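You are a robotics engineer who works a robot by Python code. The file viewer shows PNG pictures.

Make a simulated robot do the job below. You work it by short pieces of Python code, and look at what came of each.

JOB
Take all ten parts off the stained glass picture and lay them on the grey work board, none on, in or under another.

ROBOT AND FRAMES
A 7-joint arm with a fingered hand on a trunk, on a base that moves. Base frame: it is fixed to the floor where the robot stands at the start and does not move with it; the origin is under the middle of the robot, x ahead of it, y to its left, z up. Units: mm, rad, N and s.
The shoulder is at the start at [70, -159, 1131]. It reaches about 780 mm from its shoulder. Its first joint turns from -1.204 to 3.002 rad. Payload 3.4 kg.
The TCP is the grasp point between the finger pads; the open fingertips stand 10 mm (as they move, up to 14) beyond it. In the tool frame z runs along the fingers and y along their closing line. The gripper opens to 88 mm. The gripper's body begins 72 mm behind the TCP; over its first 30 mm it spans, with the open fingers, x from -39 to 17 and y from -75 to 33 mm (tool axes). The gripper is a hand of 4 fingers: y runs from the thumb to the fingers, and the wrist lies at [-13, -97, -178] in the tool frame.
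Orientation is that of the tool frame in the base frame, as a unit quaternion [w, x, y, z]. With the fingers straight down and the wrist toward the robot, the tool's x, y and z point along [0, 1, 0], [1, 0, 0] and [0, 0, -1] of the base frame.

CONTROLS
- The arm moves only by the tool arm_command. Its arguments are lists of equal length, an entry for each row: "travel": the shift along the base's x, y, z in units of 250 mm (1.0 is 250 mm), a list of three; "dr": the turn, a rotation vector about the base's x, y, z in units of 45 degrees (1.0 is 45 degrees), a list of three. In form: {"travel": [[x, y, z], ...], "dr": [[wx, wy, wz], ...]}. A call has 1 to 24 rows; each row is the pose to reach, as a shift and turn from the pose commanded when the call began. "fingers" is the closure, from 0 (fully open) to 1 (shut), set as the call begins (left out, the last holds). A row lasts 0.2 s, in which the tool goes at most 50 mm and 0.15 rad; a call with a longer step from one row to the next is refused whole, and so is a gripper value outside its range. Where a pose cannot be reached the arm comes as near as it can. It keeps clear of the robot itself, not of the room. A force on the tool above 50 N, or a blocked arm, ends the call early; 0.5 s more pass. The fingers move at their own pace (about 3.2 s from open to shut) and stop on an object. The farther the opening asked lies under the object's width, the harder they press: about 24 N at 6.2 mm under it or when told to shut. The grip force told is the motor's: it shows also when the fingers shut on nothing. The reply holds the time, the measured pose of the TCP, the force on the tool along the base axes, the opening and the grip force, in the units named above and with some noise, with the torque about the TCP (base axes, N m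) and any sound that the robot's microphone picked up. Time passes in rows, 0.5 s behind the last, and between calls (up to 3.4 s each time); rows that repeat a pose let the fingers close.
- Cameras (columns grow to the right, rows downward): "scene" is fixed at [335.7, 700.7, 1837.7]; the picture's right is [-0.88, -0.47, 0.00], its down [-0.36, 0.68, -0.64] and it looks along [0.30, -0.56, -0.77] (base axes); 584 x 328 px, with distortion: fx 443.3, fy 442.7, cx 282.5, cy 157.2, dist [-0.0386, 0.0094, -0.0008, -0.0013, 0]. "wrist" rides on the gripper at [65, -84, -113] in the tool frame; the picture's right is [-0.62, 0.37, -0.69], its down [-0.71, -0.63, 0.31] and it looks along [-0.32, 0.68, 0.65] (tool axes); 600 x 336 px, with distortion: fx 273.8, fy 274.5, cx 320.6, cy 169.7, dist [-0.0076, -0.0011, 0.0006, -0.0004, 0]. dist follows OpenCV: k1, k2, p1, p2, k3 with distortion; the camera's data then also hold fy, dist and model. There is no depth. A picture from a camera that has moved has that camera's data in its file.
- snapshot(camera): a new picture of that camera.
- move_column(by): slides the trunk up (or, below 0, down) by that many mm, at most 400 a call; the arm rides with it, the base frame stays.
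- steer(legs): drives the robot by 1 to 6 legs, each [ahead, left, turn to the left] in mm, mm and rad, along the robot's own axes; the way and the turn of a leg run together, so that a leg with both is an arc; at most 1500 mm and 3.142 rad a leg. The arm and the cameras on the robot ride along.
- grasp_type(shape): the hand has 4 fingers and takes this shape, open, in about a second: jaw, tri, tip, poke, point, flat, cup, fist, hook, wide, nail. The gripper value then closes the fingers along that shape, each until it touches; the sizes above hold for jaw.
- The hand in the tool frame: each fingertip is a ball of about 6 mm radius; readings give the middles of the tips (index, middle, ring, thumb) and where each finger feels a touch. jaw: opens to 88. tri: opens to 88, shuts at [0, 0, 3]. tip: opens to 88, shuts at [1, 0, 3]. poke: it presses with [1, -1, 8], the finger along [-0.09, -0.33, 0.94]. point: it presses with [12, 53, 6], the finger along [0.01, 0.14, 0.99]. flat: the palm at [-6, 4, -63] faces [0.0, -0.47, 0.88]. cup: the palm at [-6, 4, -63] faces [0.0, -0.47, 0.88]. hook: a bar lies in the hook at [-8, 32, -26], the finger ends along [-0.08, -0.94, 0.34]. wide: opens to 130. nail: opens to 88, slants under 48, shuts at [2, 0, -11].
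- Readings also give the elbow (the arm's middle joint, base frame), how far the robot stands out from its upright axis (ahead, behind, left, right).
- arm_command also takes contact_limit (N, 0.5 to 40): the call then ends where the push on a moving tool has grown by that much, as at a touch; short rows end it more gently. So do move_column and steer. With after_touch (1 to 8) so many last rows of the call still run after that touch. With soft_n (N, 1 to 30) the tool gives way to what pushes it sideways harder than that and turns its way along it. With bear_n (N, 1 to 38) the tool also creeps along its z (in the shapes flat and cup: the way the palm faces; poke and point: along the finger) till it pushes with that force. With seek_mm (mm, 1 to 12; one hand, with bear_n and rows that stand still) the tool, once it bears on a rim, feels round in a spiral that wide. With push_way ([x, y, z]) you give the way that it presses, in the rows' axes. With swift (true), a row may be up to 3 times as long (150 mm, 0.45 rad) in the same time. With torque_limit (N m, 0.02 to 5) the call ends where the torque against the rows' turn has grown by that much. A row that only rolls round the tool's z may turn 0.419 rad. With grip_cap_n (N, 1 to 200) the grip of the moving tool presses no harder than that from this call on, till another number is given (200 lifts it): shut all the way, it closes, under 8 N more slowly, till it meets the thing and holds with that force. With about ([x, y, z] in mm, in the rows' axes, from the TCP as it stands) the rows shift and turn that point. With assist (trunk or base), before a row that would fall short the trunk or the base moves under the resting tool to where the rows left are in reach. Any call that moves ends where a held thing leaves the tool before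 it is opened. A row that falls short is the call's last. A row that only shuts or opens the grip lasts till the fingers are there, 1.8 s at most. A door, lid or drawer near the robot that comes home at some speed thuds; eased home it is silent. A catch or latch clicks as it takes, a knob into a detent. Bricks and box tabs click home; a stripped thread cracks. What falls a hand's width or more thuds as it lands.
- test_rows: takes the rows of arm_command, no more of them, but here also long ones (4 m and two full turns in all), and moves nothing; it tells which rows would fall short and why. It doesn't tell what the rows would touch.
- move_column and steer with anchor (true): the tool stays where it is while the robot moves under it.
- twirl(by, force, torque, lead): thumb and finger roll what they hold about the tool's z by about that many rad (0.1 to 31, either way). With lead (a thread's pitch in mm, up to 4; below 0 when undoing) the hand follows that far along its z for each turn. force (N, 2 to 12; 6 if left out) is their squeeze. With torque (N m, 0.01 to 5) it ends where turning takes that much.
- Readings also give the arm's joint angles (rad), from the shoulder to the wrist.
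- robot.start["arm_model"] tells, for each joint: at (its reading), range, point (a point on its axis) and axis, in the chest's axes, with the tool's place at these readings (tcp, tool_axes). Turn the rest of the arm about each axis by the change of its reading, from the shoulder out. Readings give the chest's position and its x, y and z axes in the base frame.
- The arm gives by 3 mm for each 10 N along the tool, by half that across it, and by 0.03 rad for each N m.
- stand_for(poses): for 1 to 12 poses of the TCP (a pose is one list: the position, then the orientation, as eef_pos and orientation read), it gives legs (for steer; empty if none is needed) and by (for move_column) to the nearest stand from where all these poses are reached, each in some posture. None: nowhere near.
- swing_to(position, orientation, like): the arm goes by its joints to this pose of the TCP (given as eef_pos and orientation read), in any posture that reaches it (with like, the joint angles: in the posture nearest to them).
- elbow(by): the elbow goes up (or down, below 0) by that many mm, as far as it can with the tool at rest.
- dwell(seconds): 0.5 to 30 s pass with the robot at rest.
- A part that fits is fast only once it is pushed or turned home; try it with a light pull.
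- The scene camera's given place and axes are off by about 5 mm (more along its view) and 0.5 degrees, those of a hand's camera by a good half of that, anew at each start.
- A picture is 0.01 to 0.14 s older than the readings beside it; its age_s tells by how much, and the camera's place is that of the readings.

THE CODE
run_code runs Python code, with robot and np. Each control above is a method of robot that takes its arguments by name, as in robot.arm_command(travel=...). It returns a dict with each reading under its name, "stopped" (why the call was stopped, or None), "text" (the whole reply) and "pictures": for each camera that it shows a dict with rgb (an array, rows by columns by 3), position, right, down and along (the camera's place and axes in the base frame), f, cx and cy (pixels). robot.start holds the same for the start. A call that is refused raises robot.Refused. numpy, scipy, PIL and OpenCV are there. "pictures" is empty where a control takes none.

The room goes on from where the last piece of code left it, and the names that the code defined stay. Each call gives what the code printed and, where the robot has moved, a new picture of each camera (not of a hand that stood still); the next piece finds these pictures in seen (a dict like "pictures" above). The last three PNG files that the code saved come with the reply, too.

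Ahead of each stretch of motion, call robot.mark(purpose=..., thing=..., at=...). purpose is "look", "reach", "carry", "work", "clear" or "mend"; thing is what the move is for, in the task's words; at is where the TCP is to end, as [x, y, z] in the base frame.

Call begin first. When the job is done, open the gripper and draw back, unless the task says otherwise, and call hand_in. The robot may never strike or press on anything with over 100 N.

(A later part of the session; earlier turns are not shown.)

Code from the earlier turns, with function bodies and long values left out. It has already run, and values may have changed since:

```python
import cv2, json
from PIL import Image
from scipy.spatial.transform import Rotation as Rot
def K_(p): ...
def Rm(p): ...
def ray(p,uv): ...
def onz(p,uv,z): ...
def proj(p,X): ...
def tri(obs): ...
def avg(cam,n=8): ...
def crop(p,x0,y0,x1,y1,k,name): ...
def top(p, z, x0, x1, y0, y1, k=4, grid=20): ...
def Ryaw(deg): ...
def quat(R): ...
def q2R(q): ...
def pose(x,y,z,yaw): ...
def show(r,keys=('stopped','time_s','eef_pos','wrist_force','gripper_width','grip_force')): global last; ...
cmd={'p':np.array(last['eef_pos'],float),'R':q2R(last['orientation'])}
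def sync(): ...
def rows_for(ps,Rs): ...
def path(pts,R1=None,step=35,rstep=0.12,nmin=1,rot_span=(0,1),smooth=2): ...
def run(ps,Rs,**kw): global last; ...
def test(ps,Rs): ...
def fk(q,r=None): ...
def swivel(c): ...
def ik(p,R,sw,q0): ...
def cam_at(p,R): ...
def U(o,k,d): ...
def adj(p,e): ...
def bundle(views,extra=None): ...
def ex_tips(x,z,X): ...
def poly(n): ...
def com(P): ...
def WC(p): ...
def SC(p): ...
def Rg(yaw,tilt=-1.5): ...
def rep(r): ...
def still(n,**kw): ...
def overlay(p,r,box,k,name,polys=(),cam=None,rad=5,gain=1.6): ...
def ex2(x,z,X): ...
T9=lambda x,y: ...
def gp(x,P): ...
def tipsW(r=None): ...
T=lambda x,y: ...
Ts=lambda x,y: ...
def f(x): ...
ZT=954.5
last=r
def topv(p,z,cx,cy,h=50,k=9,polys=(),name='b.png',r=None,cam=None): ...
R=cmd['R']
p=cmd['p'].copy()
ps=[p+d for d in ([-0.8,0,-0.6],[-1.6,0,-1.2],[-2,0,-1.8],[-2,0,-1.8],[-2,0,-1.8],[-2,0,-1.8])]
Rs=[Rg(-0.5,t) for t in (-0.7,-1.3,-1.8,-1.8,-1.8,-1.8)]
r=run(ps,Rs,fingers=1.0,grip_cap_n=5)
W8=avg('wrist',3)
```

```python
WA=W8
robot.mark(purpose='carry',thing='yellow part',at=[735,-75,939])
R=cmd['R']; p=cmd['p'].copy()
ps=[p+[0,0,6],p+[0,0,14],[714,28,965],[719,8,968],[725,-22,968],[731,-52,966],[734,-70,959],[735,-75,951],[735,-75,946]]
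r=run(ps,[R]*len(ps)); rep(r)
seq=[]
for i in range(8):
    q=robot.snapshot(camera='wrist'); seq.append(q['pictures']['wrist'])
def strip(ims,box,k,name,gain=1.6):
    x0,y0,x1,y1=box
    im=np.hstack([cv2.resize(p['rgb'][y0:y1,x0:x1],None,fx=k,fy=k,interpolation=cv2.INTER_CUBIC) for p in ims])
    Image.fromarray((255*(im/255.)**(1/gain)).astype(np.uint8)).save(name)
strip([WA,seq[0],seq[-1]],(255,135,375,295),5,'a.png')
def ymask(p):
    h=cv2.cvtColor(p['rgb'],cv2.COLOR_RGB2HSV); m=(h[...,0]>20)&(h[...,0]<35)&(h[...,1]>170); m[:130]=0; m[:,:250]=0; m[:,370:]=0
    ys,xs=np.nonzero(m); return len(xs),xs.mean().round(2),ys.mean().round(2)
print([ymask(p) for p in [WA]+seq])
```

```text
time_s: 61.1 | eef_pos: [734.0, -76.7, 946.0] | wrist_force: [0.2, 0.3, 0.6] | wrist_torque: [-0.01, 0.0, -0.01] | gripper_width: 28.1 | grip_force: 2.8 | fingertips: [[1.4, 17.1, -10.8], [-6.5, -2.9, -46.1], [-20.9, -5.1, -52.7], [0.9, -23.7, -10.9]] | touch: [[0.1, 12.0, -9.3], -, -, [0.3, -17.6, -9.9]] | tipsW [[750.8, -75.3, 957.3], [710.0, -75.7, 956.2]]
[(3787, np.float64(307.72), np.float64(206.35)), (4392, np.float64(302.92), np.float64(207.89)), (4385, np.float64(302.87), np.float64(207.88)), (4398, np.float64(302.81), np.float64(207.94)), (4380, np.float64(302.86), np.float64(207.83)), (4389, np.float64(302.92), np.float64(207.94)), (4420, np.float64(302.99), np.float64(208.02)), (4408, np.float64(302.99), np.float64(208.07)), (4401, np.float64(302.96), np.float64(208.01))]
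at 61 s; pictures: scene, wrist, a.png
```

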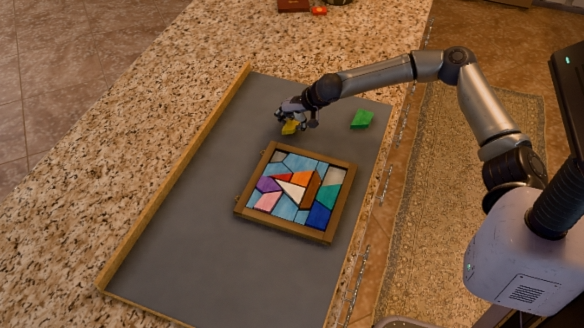

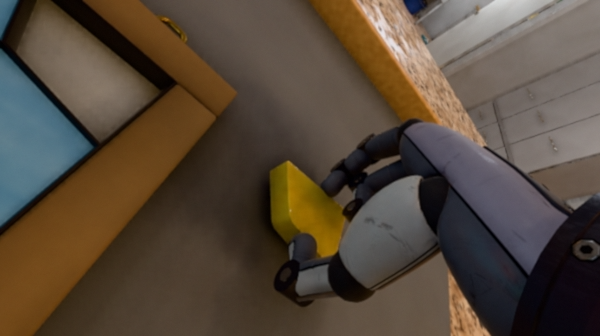

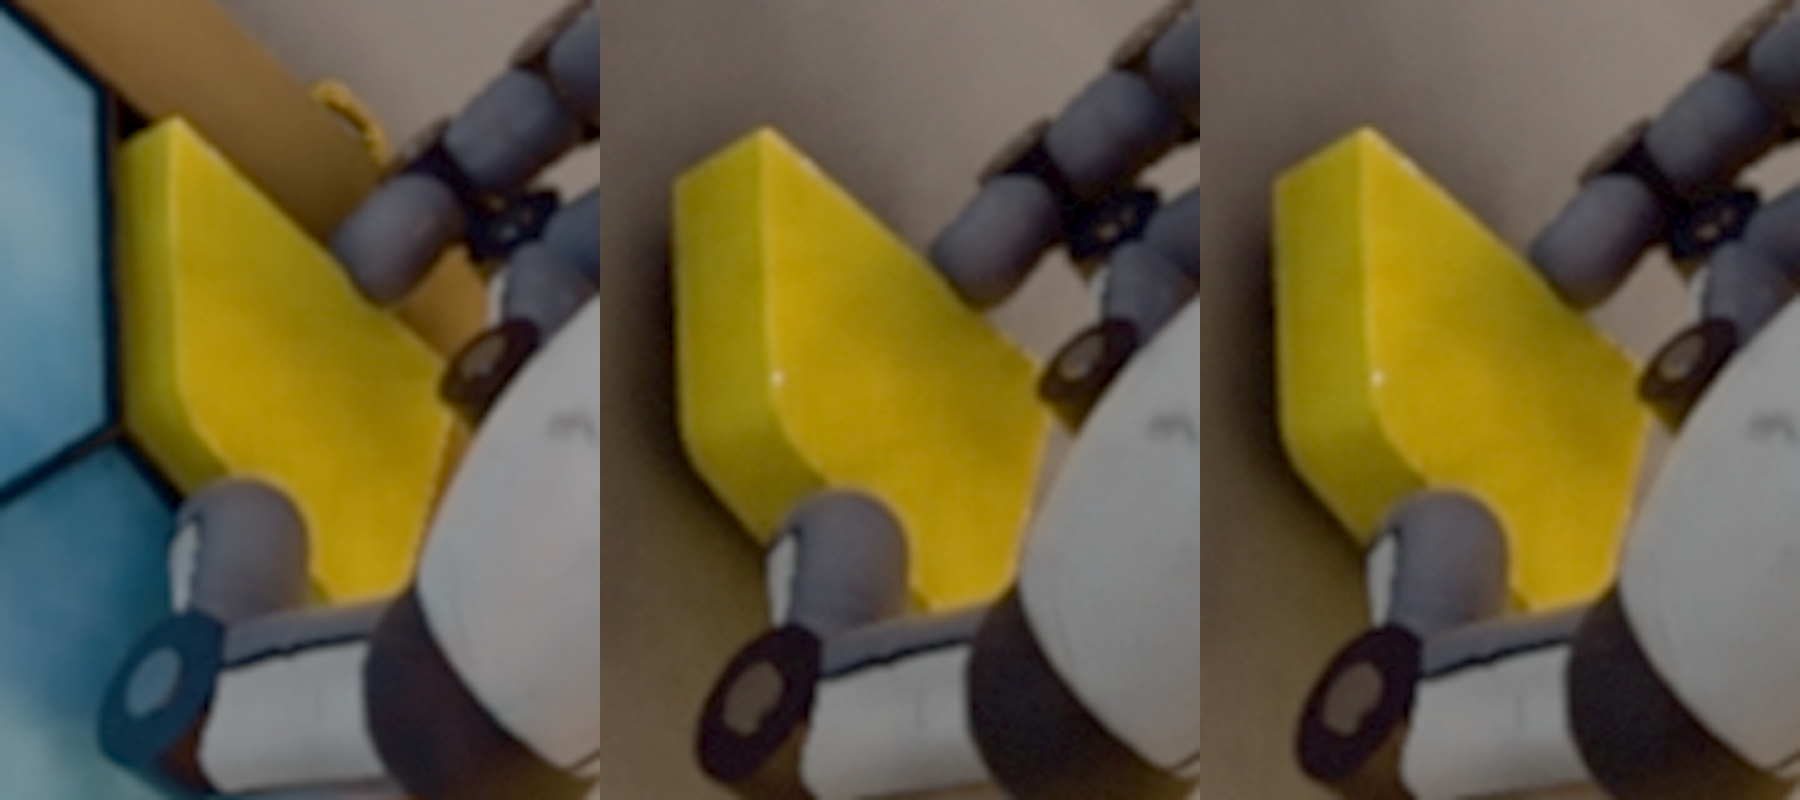

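```python
def down(z0,z1,lim=2.5,xy=None,step=1.6,R=None):
    R=cmd['R'] if R is None else R; p=cmd['p'].copy(); xy=p[:2] if xy is None else xy
    zs=[]; z=p[2]
    while z-z0>4.8: z-=4.8; zs.append(z)
    zs+=list(np.arange(z0,z1-0.01,-step))
    r=run([[xy[0],xy[1],z] for z in zs],[R]*len(zs),contact_limit=lim); cmd['R']=R
    return r
r=down(942,933,2); rep(r)
def leave(to,R1,fingers,h=975,hold=2,step=35,via=()):
    p=cmd['p'].copy(); R=cmd['R']
    ps,Rs=path([[p[0],p[1],h]]+list(via)+[[to[0],to[1],h],to],R1,step=step,rot_span=(0.08,0.95))
    return run([p+[0,0,0.3*(i+1)] for i in range(hold)]+[p+[0,0,4]]+ps,[R]*(hold+1)+Rs,fingers=fingers)
if r['stopped'] and 'force' in r['stopped']:
    robot.mark(purpose='clear',thing='yellow part',at=[735,-75,962])
    p=cmd['p'].copy()
    r=run([p+[0,0,z] for z in (0.2,0.5,2,9,20)],[R]*5,fingers=0.46); rep(r)
    robot.mark(purpose='reach',thing='pink part',at=[665,176,945])
    r=run(*path([[730,-60,978],[668,165,978],[665,176,962]],Rg(-1.6,-0.7))); rep(r); print(r['elbow'])
    W8=avg('wrist',4); topv(W8,ZT,665,172,polys=['pink','purple'],r=last)
```

```text
time_s: 62.9 | eef_pos: [734.7, -76.0, 937.6] | wrist_force: [0.0, -0.7, 0.5] | wrist_torque: [0.01, 0.04, 0.0] | gripper_width: 28.2 | grip_force: 2.7 | fingertips: [[1.4, 17.1, -10.8], [-6.5, -2.9, -46.1], [-20.9, -5.1, -52.7], [0.0, -23.2, -12.4]] | touch: [[-0.1, 13.3, -10.2], -, -, [-1.5, -18.0, -10.8]] | stopped in row 6: the force on the tool changed by as much as was asked; the commanded pose now lies on the row's line, as far along as the tool got | tipsW [[751.5, -74.7, 948.9], [711.1, -75.8, 949.3]]
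time_s: 65.2 | eef_pos: [734.0, -76.2, 957.2] | wrist_force: [-0.2, -0.3, -0.2] | wrist_torque: [0.02, -0.04, 0.02] | gripper_width: 47.0 | grip_force: 0.0 | fingertips: [[0.4, 28.2, -10.0], [-6.9, -3.0, -40.0], [-20.9, -6.3, -47.2], [-0.3, -29.8, -11.1]] | tipsW [[761.9, -75.9, 968.1], [703.9, -76.4, 967.3]]
time_s: 67.8 | eef_pos: [666.1, 175.5, 960.9] | wrist_force: [-1.2, -0.1, 0.1] | wrist_torque: [0.02, -0.03, 0.05] | gripper_width: 47.0 | grip_force: 0.0 | fingertips: [[0.4, 28.2, -10.0], [-6.9, -3.0, -40.0], [-20.9, -6.3, -47.2], [-0.3, -29.8, -11.1]] | tipsW [[694.2, 175.2, 971.3], [636.1, 175.9, 971.6]]
[430.4, -69.8, 1248.5]
at 68 s; pictures: scene, wrist, b.png
```

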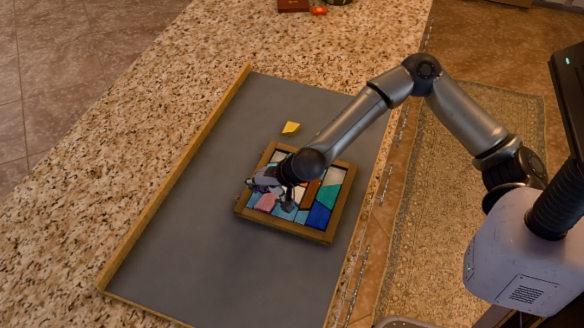

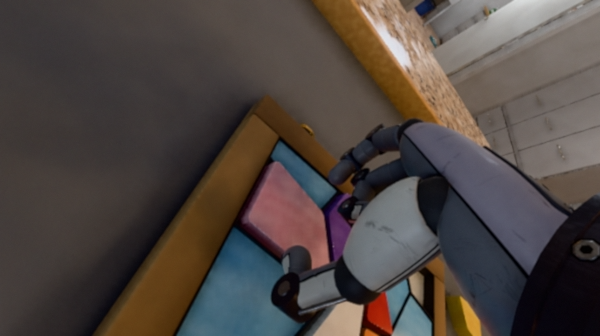

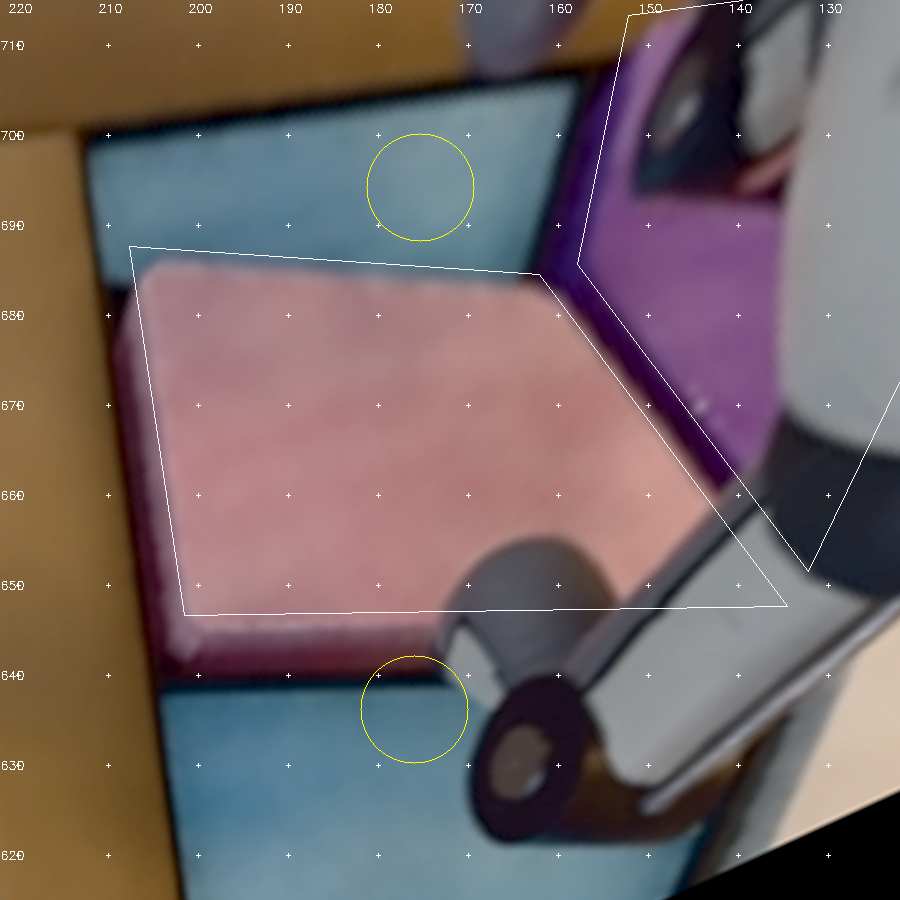

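```python
test(*path([[665,177,968],[680,320,968],[680,320,938]],Rg(10,-0.7)))
r=down(949,938,3,xy=[664.3,176.8]); rep(r)
def pinch(dxy=(0,0),dz=-1.8,R1=None,cap=5,n=6):
    p=cmd['p'].copy(); Ra=cmd['R']; R1=Ra if R1 is None else R1
    rv=Rot.from_matrix(R1@Ra.T).as_rotvec(); fr=[min(1,(i+1)/3) for i in range(n)]
    return run([p+f*np.r_[dxy,dz] for f in fr],[Rot.from_rotvec(rv*f).as_matrix()@Ra for f in fr],fingers=1.0,grip_cap_n=cap)
tw=tipsW()
if tw[0,2]<957 and tw[1,2]<959:
    r=pinch(np.clip(np.array([664.7,176.8])-r['eef_pos'][:2],-2,2)*0.6,dz=-2.2); rep(r)
WA=avg('wrist',3); topv(WA,ZT,665,172,polys=['pink','purple'],r=last)
```

```text
every row is in reach
fingertips at the last pose, as now bent (base frame): [[707.0, 326.0, 949.0], [677.0, 312.0, 978.0], [676.0, 298.0, 985.0], [649.0, 315.0, 949.0]]
time_s: 70.1 | eef_pos: [663.3, 177.2, 944.4] | wrist_force: [0.1, -0.5, 0.4] | wrist_torque: [0.01, -0.01, -0.01] | gripper_width: 47.5 | grip_force: 0.0 | fingertips: [[0.4, 28.2, -10.0], [-6.9, -3.0, -40.0], [-20.9, -6.3, -47.2], [-0.3, -29.8, -11.1]] | touch: [-, -, -, [-2.6, -27.3, -4.4]] | stopped in row 9: the force on the tool changed by as much as was asked; the commanded pose now lies on the row's line, as far along as the tool got | tipsW [[691.4, 176.9, 954.8], [633.4, 177.7, 955.1]]
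time_s: 72.0 | eef_pos: [662.3, 177.5, 944.6] | wrist_force: [-4.0, 1.1, 5.1] | mean force: [-3.11, 0.93, 4.5] | wrist_torque: [0.02, 0.03, 0.02] | gripper_width: 37.8 | grip_force: 5.4 | fingertips: [[0.5, 24.4, -10.2], [-6.7, -2.5, -48.0], [-21.1, -5.2, -53.3], [-0.6, -27.0, -11.2]] | touch: [[-1.5, 21.0, -4.7], -, -, [-3.5, -23.0, -3.3]] | tipsW [[686.5, 177.4, 955.2], [635.1, 177.5, 955.3]]
at 72 s; pictures: scene, wrist, b.png
```

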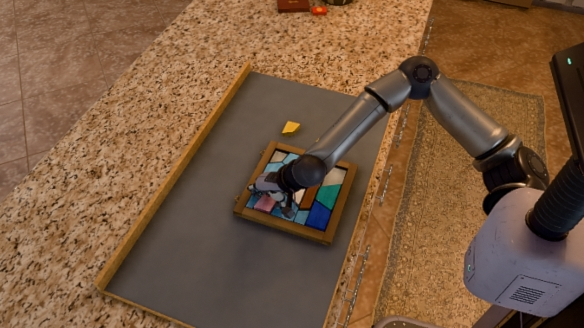

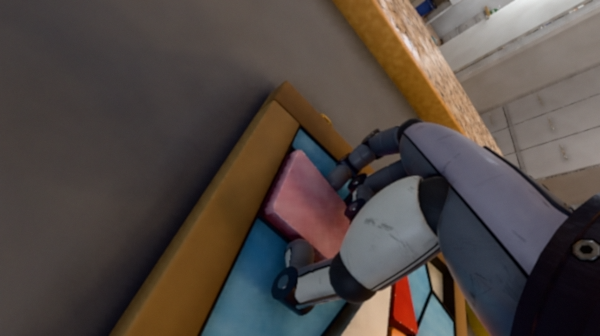

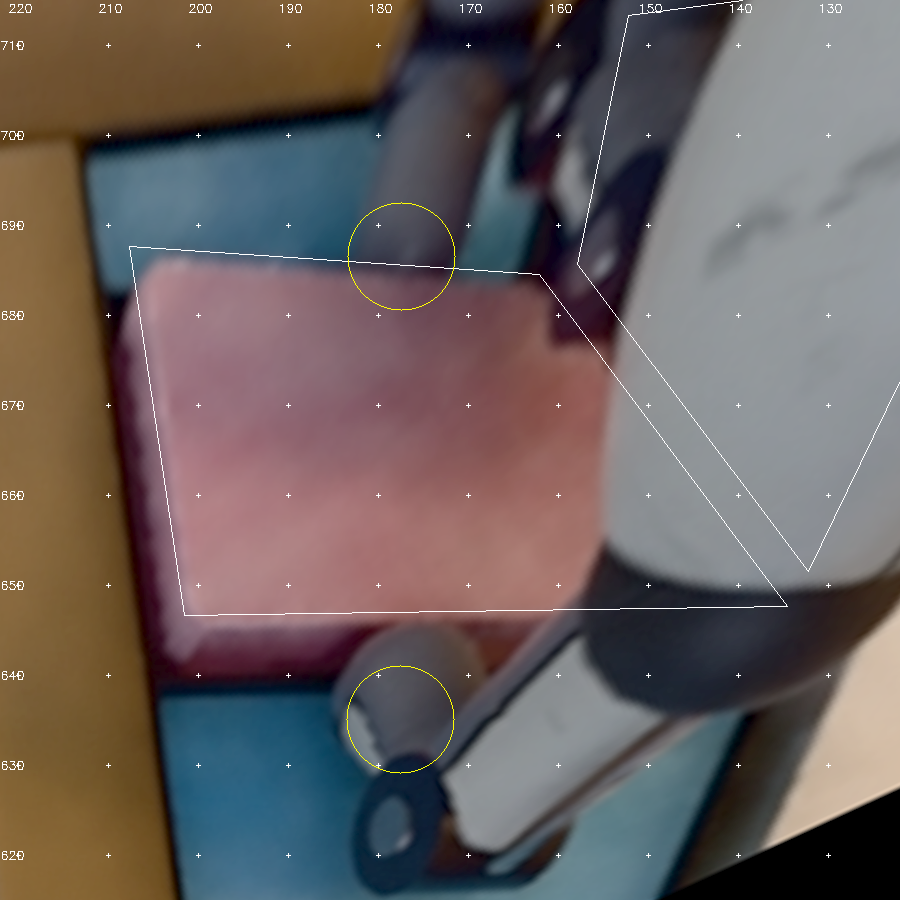

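```python
p=cmd['p'].copy(); R=cmd['R']
r=run([p+[0.7,0,0.7],p+[1.3,0,1.3],p+[1.5,0,1.5]],[R]*3); rep(r)
WB=avg('wrist',3); topv(WB,ZT,665,172,polys=['pink','purple'],r=last)
```

```text
time_s: 72.8 | eef_pos: [662.5, 177.4, 944.7] | wrist_force: [-5.2, -0.8, 3.4] | wrist_torque: [0.0, 0.02, -0.01] | gripper_width: 37.5 | grip_force: 4.9 | fingertips: [[0.5, 24.4, -10.2], [-6.7, -2.5, -48.0], [-21.8, -5.0, -54.1], [-0.6, -27.0, -11.2]] | touch: [[-1.9, 20.7, -5.0], -, -, [-3.4, -23.4, -3.3]] | tipsW [[686.7, 177.3, 955.3], [635.3, 177.4, 955.5]]
at 73 s; pictures: scene, wrist, b.png
```

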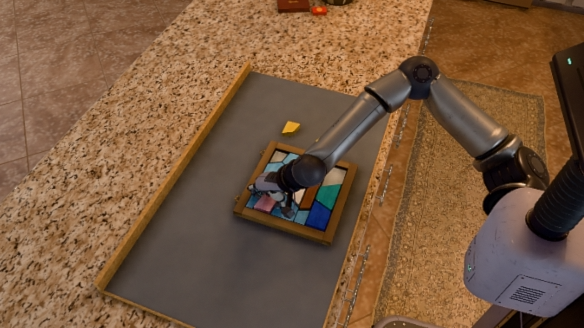

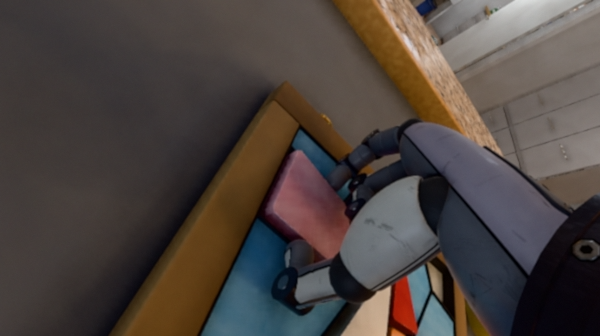

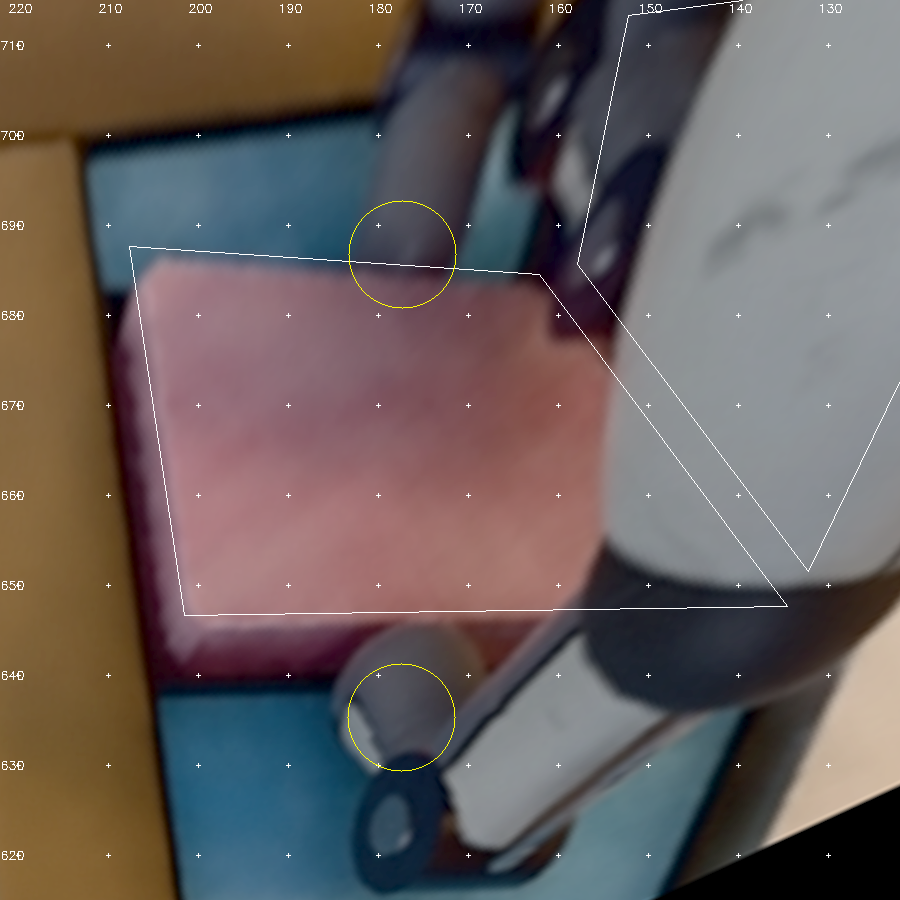

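```python
robot.mark(purpose='carry',thing='pink part',at=[680,305,937])
p=cmd['p'].copy()
r=run([p+[-0.1*i,0,0.6*i] for i in range(1,6)],[R]*5); rep(r)
WB=avg('wrist',3); topv(WB,ZT,665,172,polys=['pink','purple'],r=last)
```

```text
time_s: 74.1 | eef_pos: [662.8, 177.1, 946.0] | wrist_force: [-4.2, 0.5, -0.4] | wrist_torque: [0.01, 0.01, -0.03] | gripper_width: 35.3 | grip_force: 4.8 | fingertips: [[1.0, 21.8, -11.5], [-6.7, -2.5, -48.0], [-21.1, -4.7, -54.2], [1.4, -27.2, -11.1]] | touch: [[1.0, 17.6, -10.3], -, -, [-2.3, -23.2, -4.4]] | tipsW [[684.5, 177.6, 957.7], [635.5, 179.2, 956.8]]
at 74 s; pictures: scene, wrist, b.png
```

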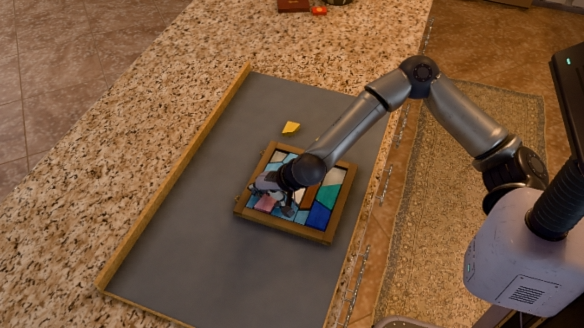

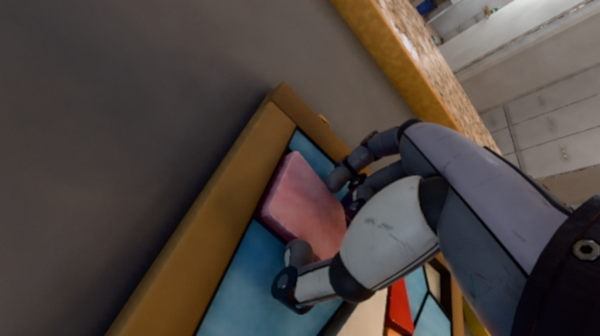

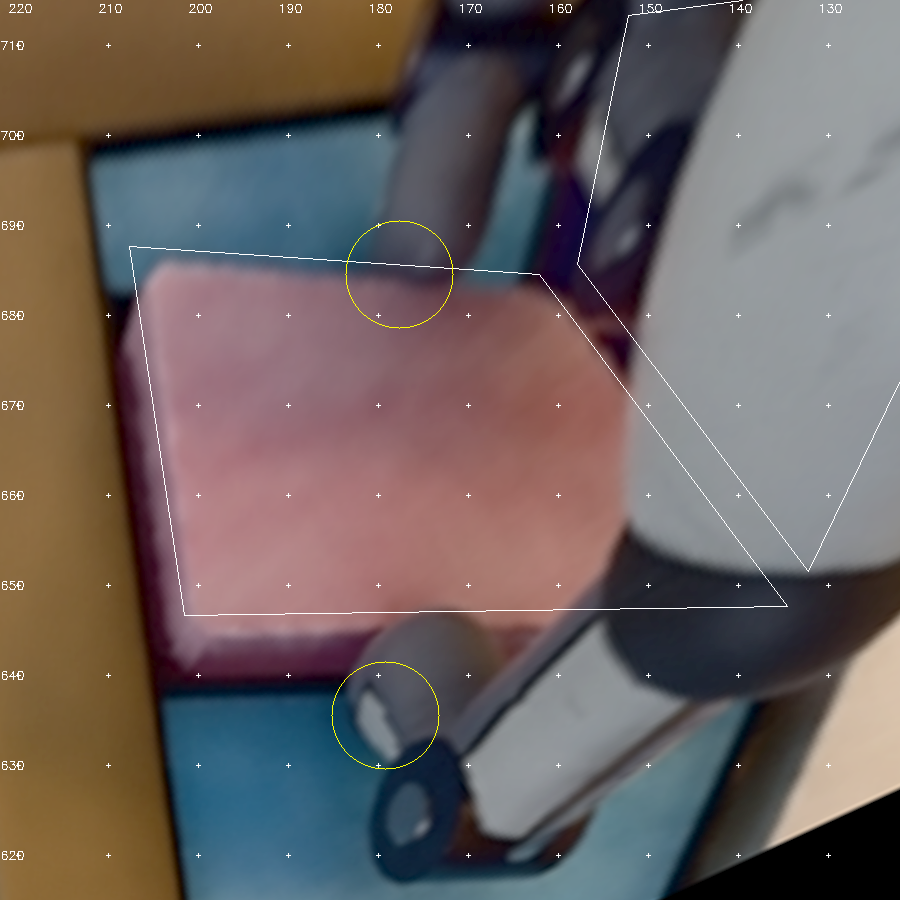

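```python
p=cmd['p'].copy()
r=run([p+[-0.5*i,0,0.05*i] for i in (1,2,3,3)],[Rg(-1.6,-0.7+1.0*i) for i in (1,2,3,3)]); rep(r)
WB=avg('wrist',3); topv(WB,ZT,665,172,polys=['pink','purple'],r=last)
```

```text
time_s: 75.1 | eef_pos: [665.0, 175.9, 947.4] | wrist_force: [-1.1, -0.4, -0.1] | wrist_torque: [0.01, -0.03, -0.03] | gripper_width: 32.9 | grip_force: 5.1 | fingertips: [[2.0, 21.4, -10.6], [-6.7, -2.5, -48.0], [-21.1, -4.7, -54.2], [0.3, -25.0, -11.1]] | touch: [[2.2, 17.4, -10.3], -, -, [0.7, -21.0, -10.1]] | tipsW [[686.8, 177.3, 957.1], [640.5, 176.8, 959.5]]
at 75 s; pictures: scene, wrist, b.png
```

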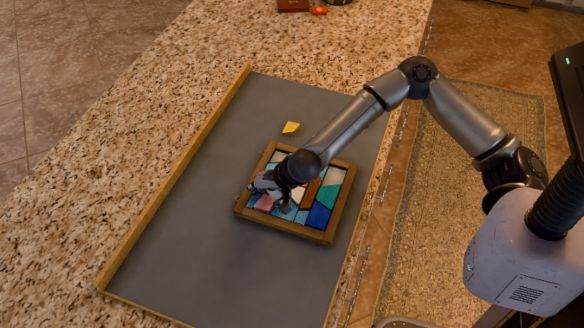

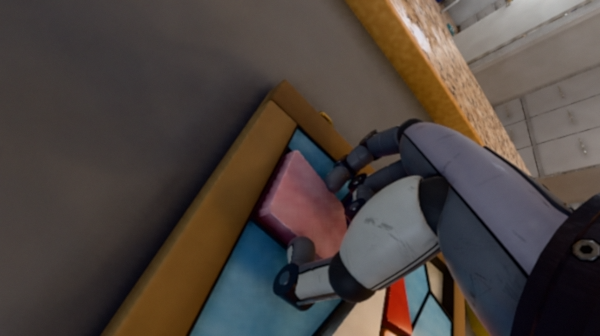

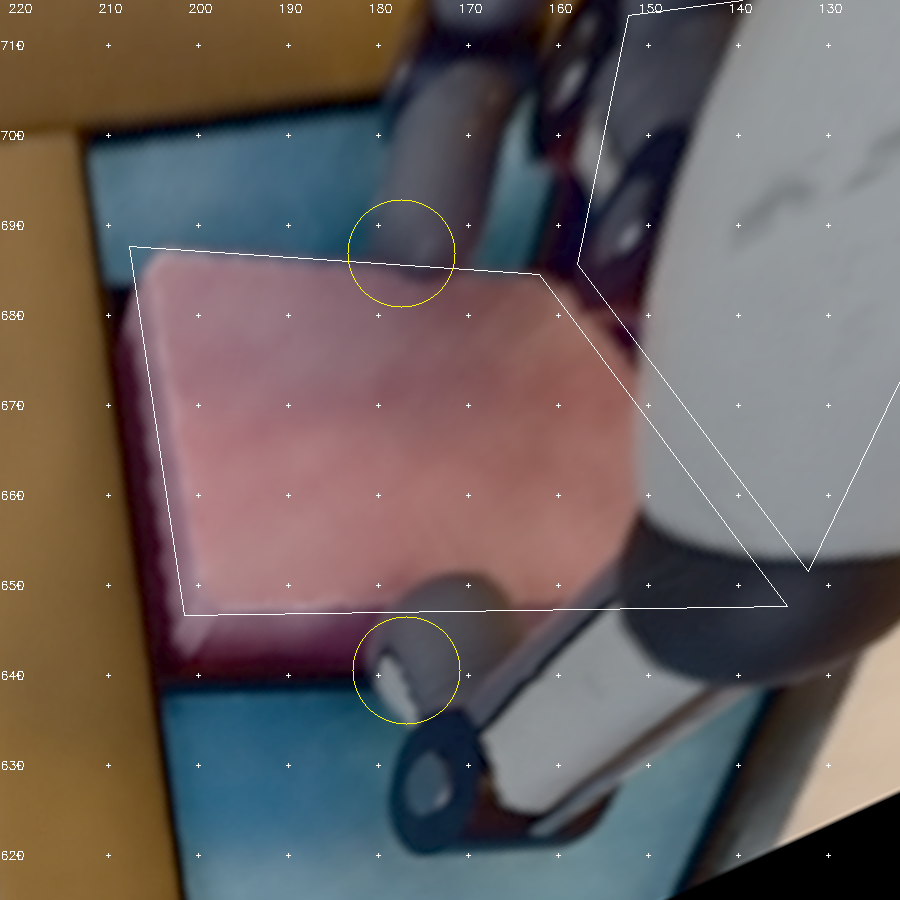

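```python
def carry(xy,zh,R1=None,h=968,step=30,via=(),lift=(5,13)):
    p=cmd['p'].copy(); Ra=cmd['R']
    pre=[p+[0,0,z] for z in lift]; cmd['p']=pre[-1]
    ps,Rs=path([[p[0],p[1],h]]+list(via)+[[xy[0],xy[1],h-2],[xy[0],xy[1],zh]],R1,step=step,rot_span=(0.06,0.95)); cmd['p']=p
    ps=pre+ps[:-1]+[ps[-1]+[0,0,3],ps[-1]]; Rs=[Ra]*len(pre)+Rs+[Rs[-1]]
    return run(ps,Rs)
r=carry([680,305],946,Rg(4,1.5)); rep(r)
WC1=avg('wrist',1); strip([WB,WC1],(235,125,375,305),5,'a.png')
if not r['stopped']:
    r=down(942,932,2); rep(r)
```

```text
time_s: 76.8 | eef_pos: [676.2, 264.4, 966.7] | wrist_force: [0.4, 0.3, -0.3] | wrist_torque: [0.0, -0.01, 0.01] | gripper_width: 17.8 | grip_force: 0.0 | fingertips: [[2.1, 13.0, -9.8], [-6.9, -3.6, -40.6], [-20.3, -5.7, -46.5], [1.2, -16.3, -11.2]] | stopped in row 7: the held thing left the tool; the commanded pose is now the measured one | tipsW [[689.4, 267.0, 976.1], [660.3, 264.9, 978.5]]
at 77 s; pictures: scene, wrist, a.png
```

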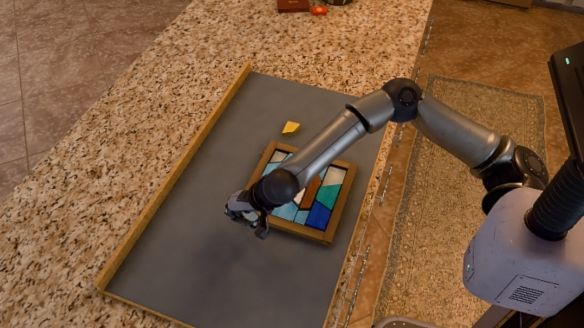

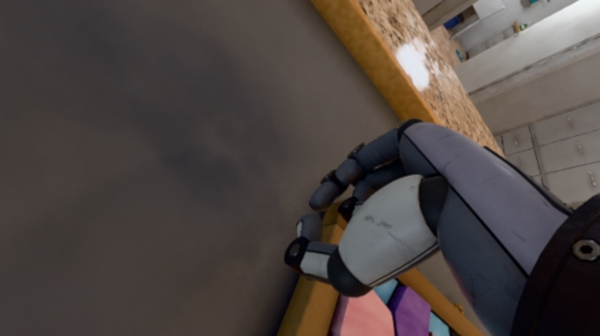

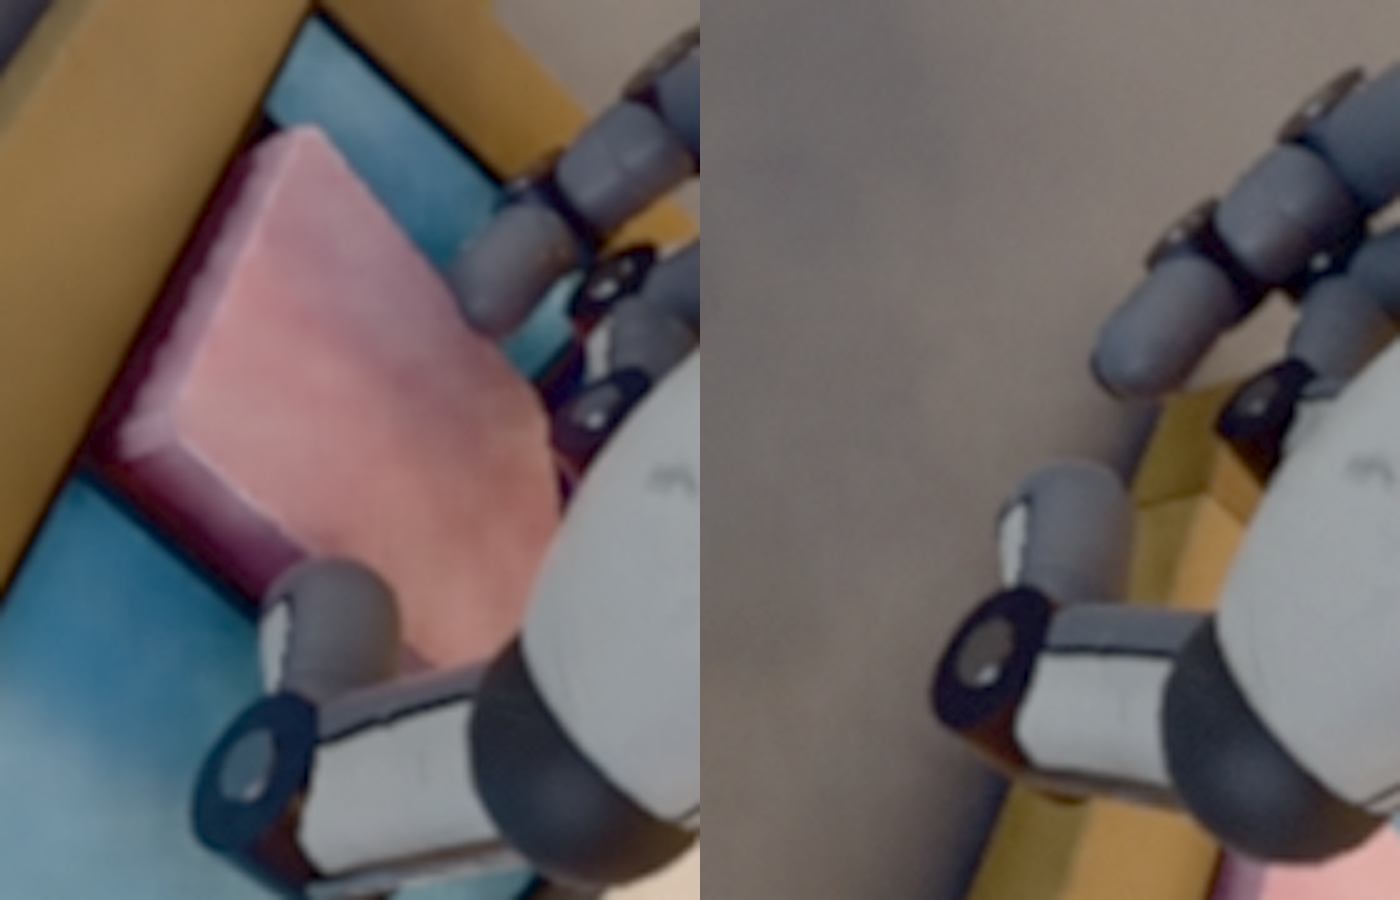

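```python
robot.mark(purpose='mend',thing='pink part',at=[664.5,177,945])
sync()
r=run(*path([[665,180,967],[664.5,177,963]],Rg(-1.6,-0.3),step=25,nmin=6),fingers=0.46); rep(r)
W8=avg('wrist',4); topv(W8,ZT,665,172,polys=['pink','purple'],r=last); overlay(W8,last,(230,110,380,300),6,'a.png',['pink'])
```

```text
time_s: 79.0 | eef_pos: [664.1, 176.7, 962.2] | wrist_force: [0.3, 0.5, -0.2] | wrist_torque: [0.01, -0.01, -0.01] | gripper_width: 47.6 | grip_force: 0.1 | fingertips: [[1.1, 29.1, -11.7], [-6.9, -3.6, -40.6], [-20.3, -5.7, -46.5], [-0.2, -30.5, -11.0]] | tipsW [[693.2, 177.0, 974.1], [633.5, 177.4, 973.0]]
at 79 s; pictures: scene, wrist, b.png, a.png
```

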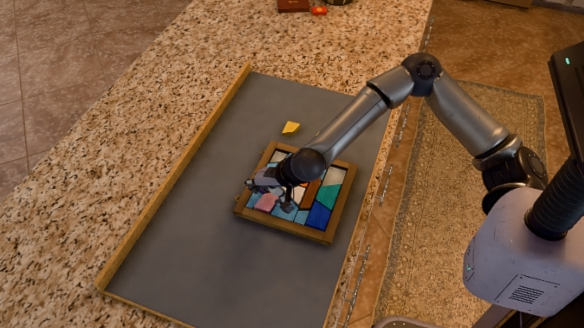

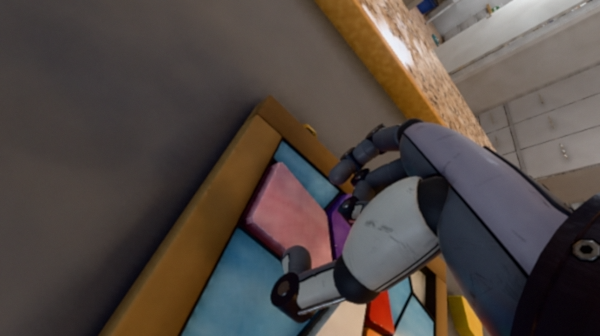

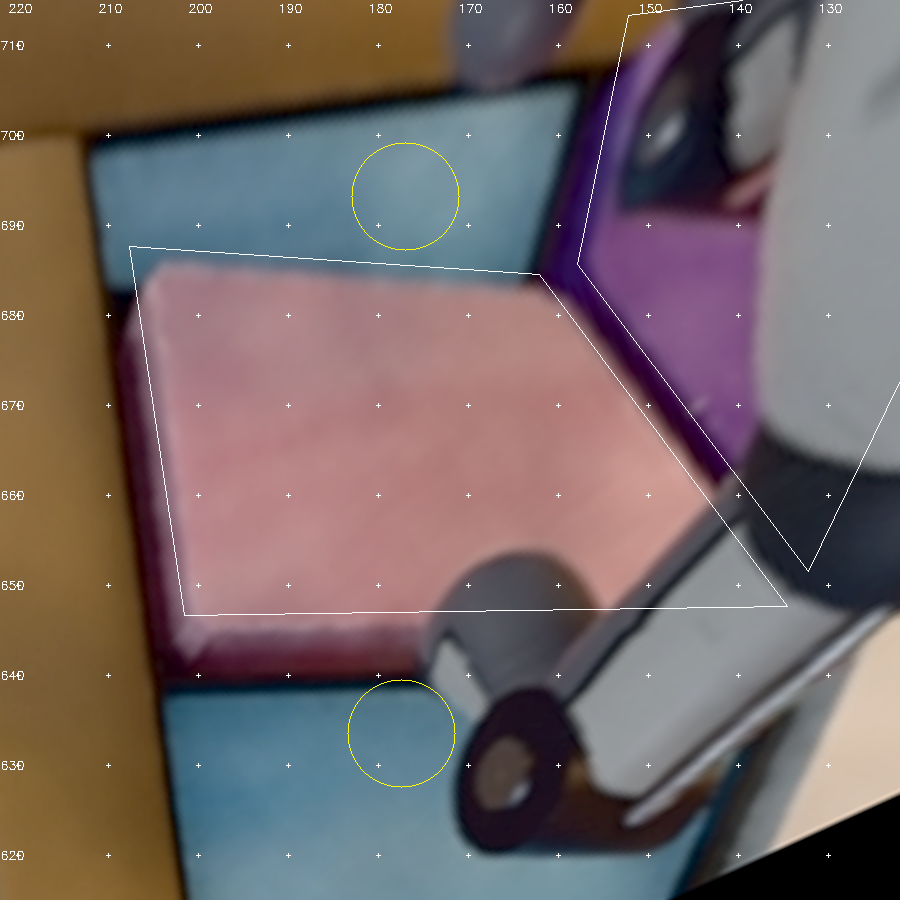

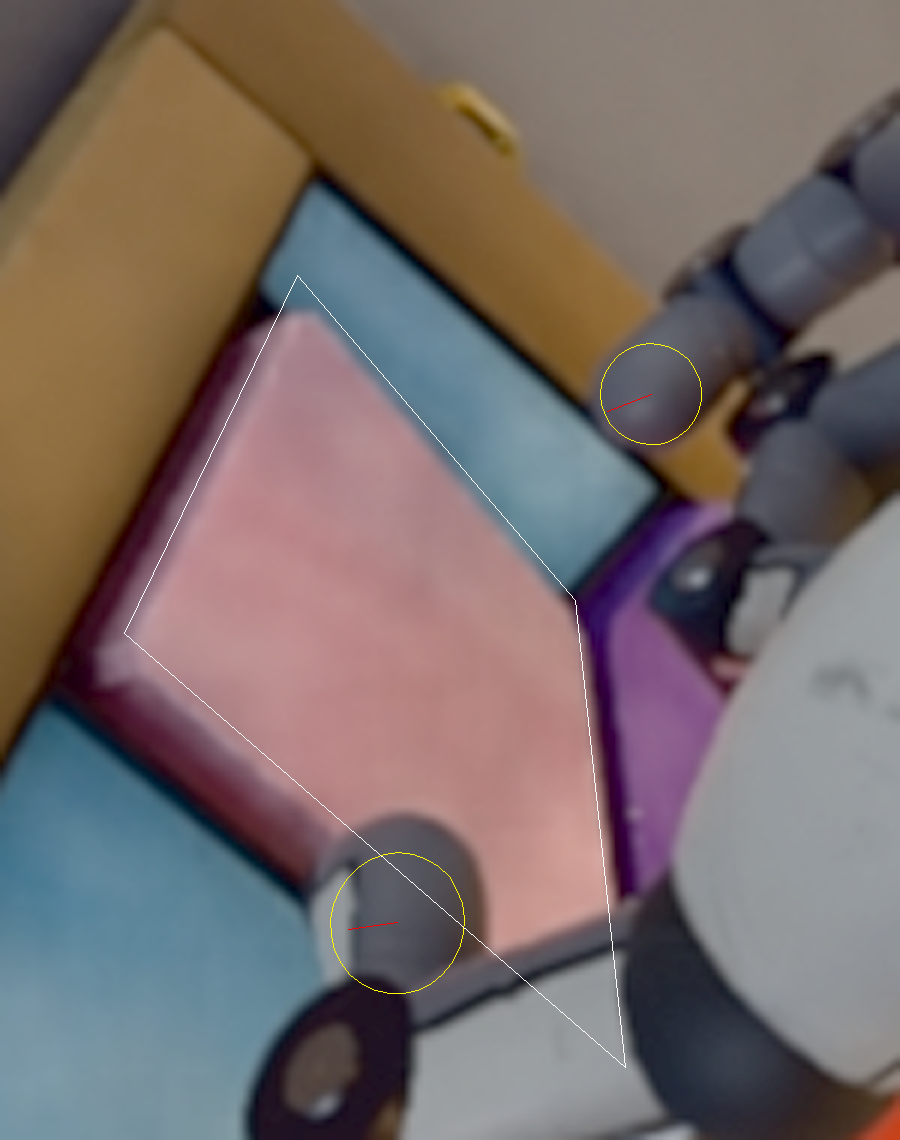

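```python
R=cmd['R']
r=run([[664.3,176.7,z] for z in (957,951,948,947.5)],[R]*4); rep(r)
r=still(2,fingers=0.555,grip_cap_n=2); rep(r)
r=down(946,941,4,step=1.2); rep(r)
W8=avg('wrist',4); overlay(W8,last,(230,110,380,300),6,'a.png',['pink'])
```

```text
time_s: 80.1 | eef_pos: [663.7, 176.5, 945.0] | wrist_force: [-0.5, -0.6, -0.6] | wrist_torque: [0.03, 0.01, 0.02] | gripper_width: 47.6 | grip_force: 0.1 | fingertips: [[1.1, 29.1, -11.7], [-6.9, -3.6, -40.6], [-20.3, -5.7, -46.5], [-0.2, -30.5, -11.0]] | tipsW [[692.8, 176.8, 956.9], [633.1, 177.2, 955.8]]
time_s: 81.3 | eef_pos: [663.5, 176.6, 944.9] | wrist_force: [0.0, -1.2, -0.8] | mean force: [-0.04, -0.11, 0.05] | wrist_torque: [0.04, 0.01, 0.02] | gripper_width: 39.9 | grip_force: 0.1 | fingertips: [[1.2, 23.9, -11.2], [-7.4, -3.1, -38.9], [-20.7, -6.5, -45.5], [0.0, -25.8, -11.9]] | touch: [-, -, -, [1.1, -19.9, -9.8]] | tipsW [[687.4, 177.2, 956.2], [637.6, 177.4, 956.7]]
time_s: 82.7 | eef_pos: [664.5, 176.1, 945.3] | wrist_force: [-0.1, 0.2, -0.3] | wrist_torque: [-0.01, 0.0, -0.02] | gripper_width: 39.6 | grip_force: 0.0 | fingertips: [[1.2, 23.9, -11.2], [-7.4, -3.1, -38.9], [-20.7, -6.5, -45.5], [0.0, -25.8, -11.9]] | touch: [-, -, -, [-0.7, -21.5, -8.4]] | stopped in row 5: the force on the tool changed by as much as was asked; the commanded pose now lies on the row's line, as far along as the tool got | tipsW [[688.4, 176.6, 956.6], [638.7, 176.8, 957.1]]
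at 83 s; pictures: scene, wrist, a.png
```

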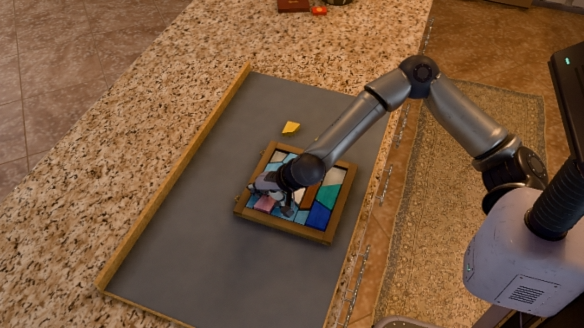

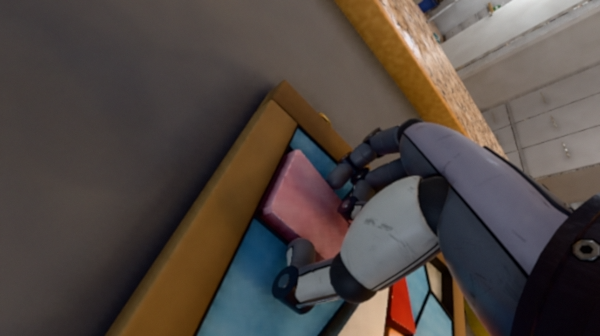

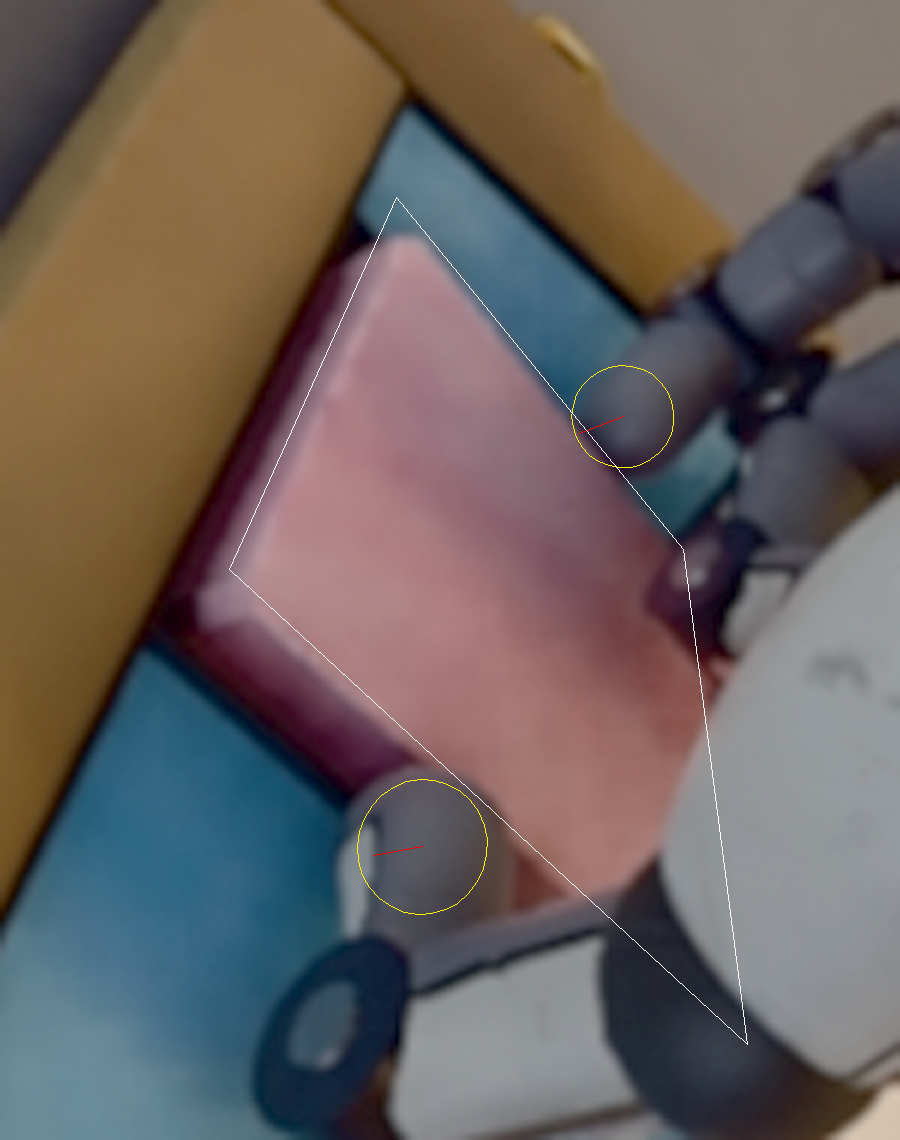

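```python
r=pinch((-0.3,0),dz=-2.5,R1=Rg(-1.6,0.7),cap=3,n=4); rep(r)
WB=avg('wrist',3); overlay(WB,last,(230,110,380,300),6,'a.png',['pink'])
```

```text
time_s: 83.7 | eef_pos: [664.5, 176.2, 945.0] | wrist_force: [-0.2, -1.6, 4.8] | wrist_torque: [0.01, 0.0, -0.02] | gripper_width: 35.8 | grip_force: 3.3 | fingertips: [[1.0, 23.8, -11.5], [-6.8, -3.5, -43.0], [-21.1, -6.3, -49.2], [0.9, -25.1, -11.3]] | touch: [[-1.3, 19.8, -5.5], -, -, [-0.4, -21.1, -8.6]] | tipsW [[688.4, 176.6, 956.3], [639.5, 177.7, 956.5]]
at 84 s; pictures: scene, wrist, a.png
```

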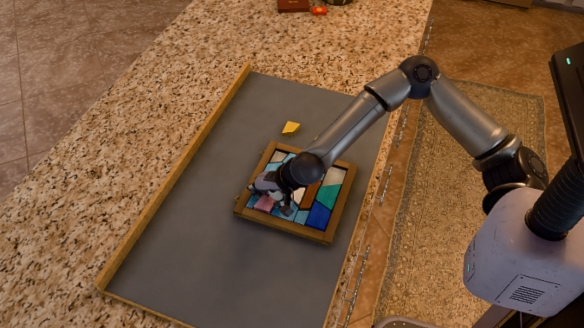

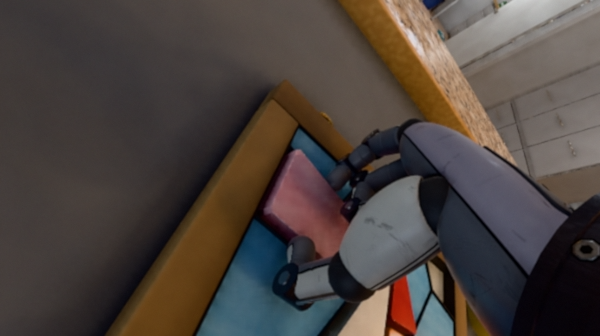

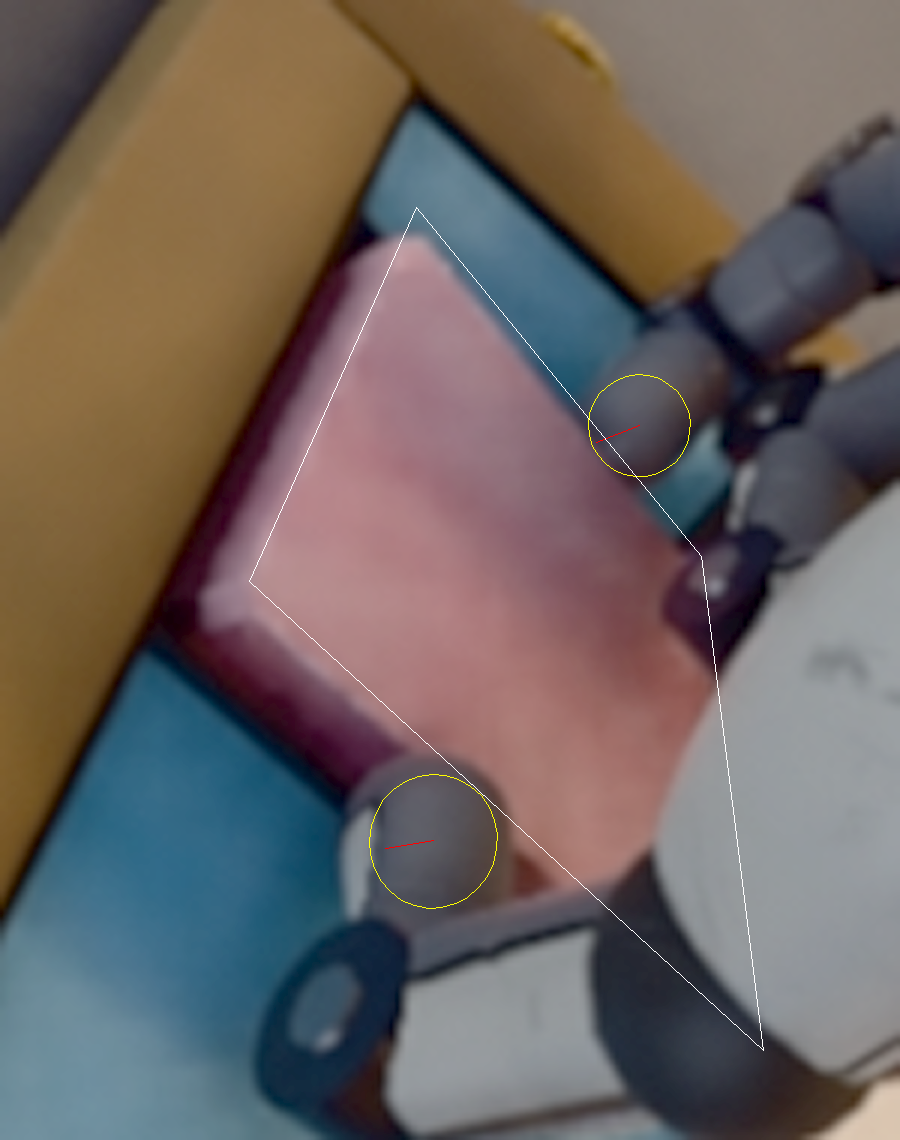

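```python
robot.mark(purpose='carry',thing='pink part',at=[672,300,937])
p=cmd['p'].copy(); R=cmd['R']
ps=[p+[0,0,2.5],p+[0,0,7],p+[0,0,15],[664.5,179,963],[665.5,198,964],[667,228,964],[669,260,964],[671,288,961],[672,299,953],[672,300,947],[672,300,944]]
r=run(ps,[R]*len(ps)); rep(r)
WC1=avg('wrist',2); strip([WB,WC1],(235,125,375,305),5,'a.png')
if not r['stopped']:
    r=down(941,931,2); rep(r)
```

```text
time_s: 85.1 | eef_pos: [664.5, 195.6, 963.2] | wrist_force: [-1.1, -0.1, 0.5] | wrist_torque: [0.01, 0.02, -0.01] | gripper_width: 22.0 | grip_force: 0.1 | fingertips: [[2.5, 14.9, -9.5], [-6.9, -3.0, -39.7], [-20.8, -6.4, -46.4], [2.0, -18.0, -10.6]] | stopped in row 5: the held thing left the tool; the commanded pose is now the measured one | tipsW [[679.6, 197.7, 972.5], [646.7, 198.1, 974.1]]
at 86 s; pictures: scene, wrist, a.png
```

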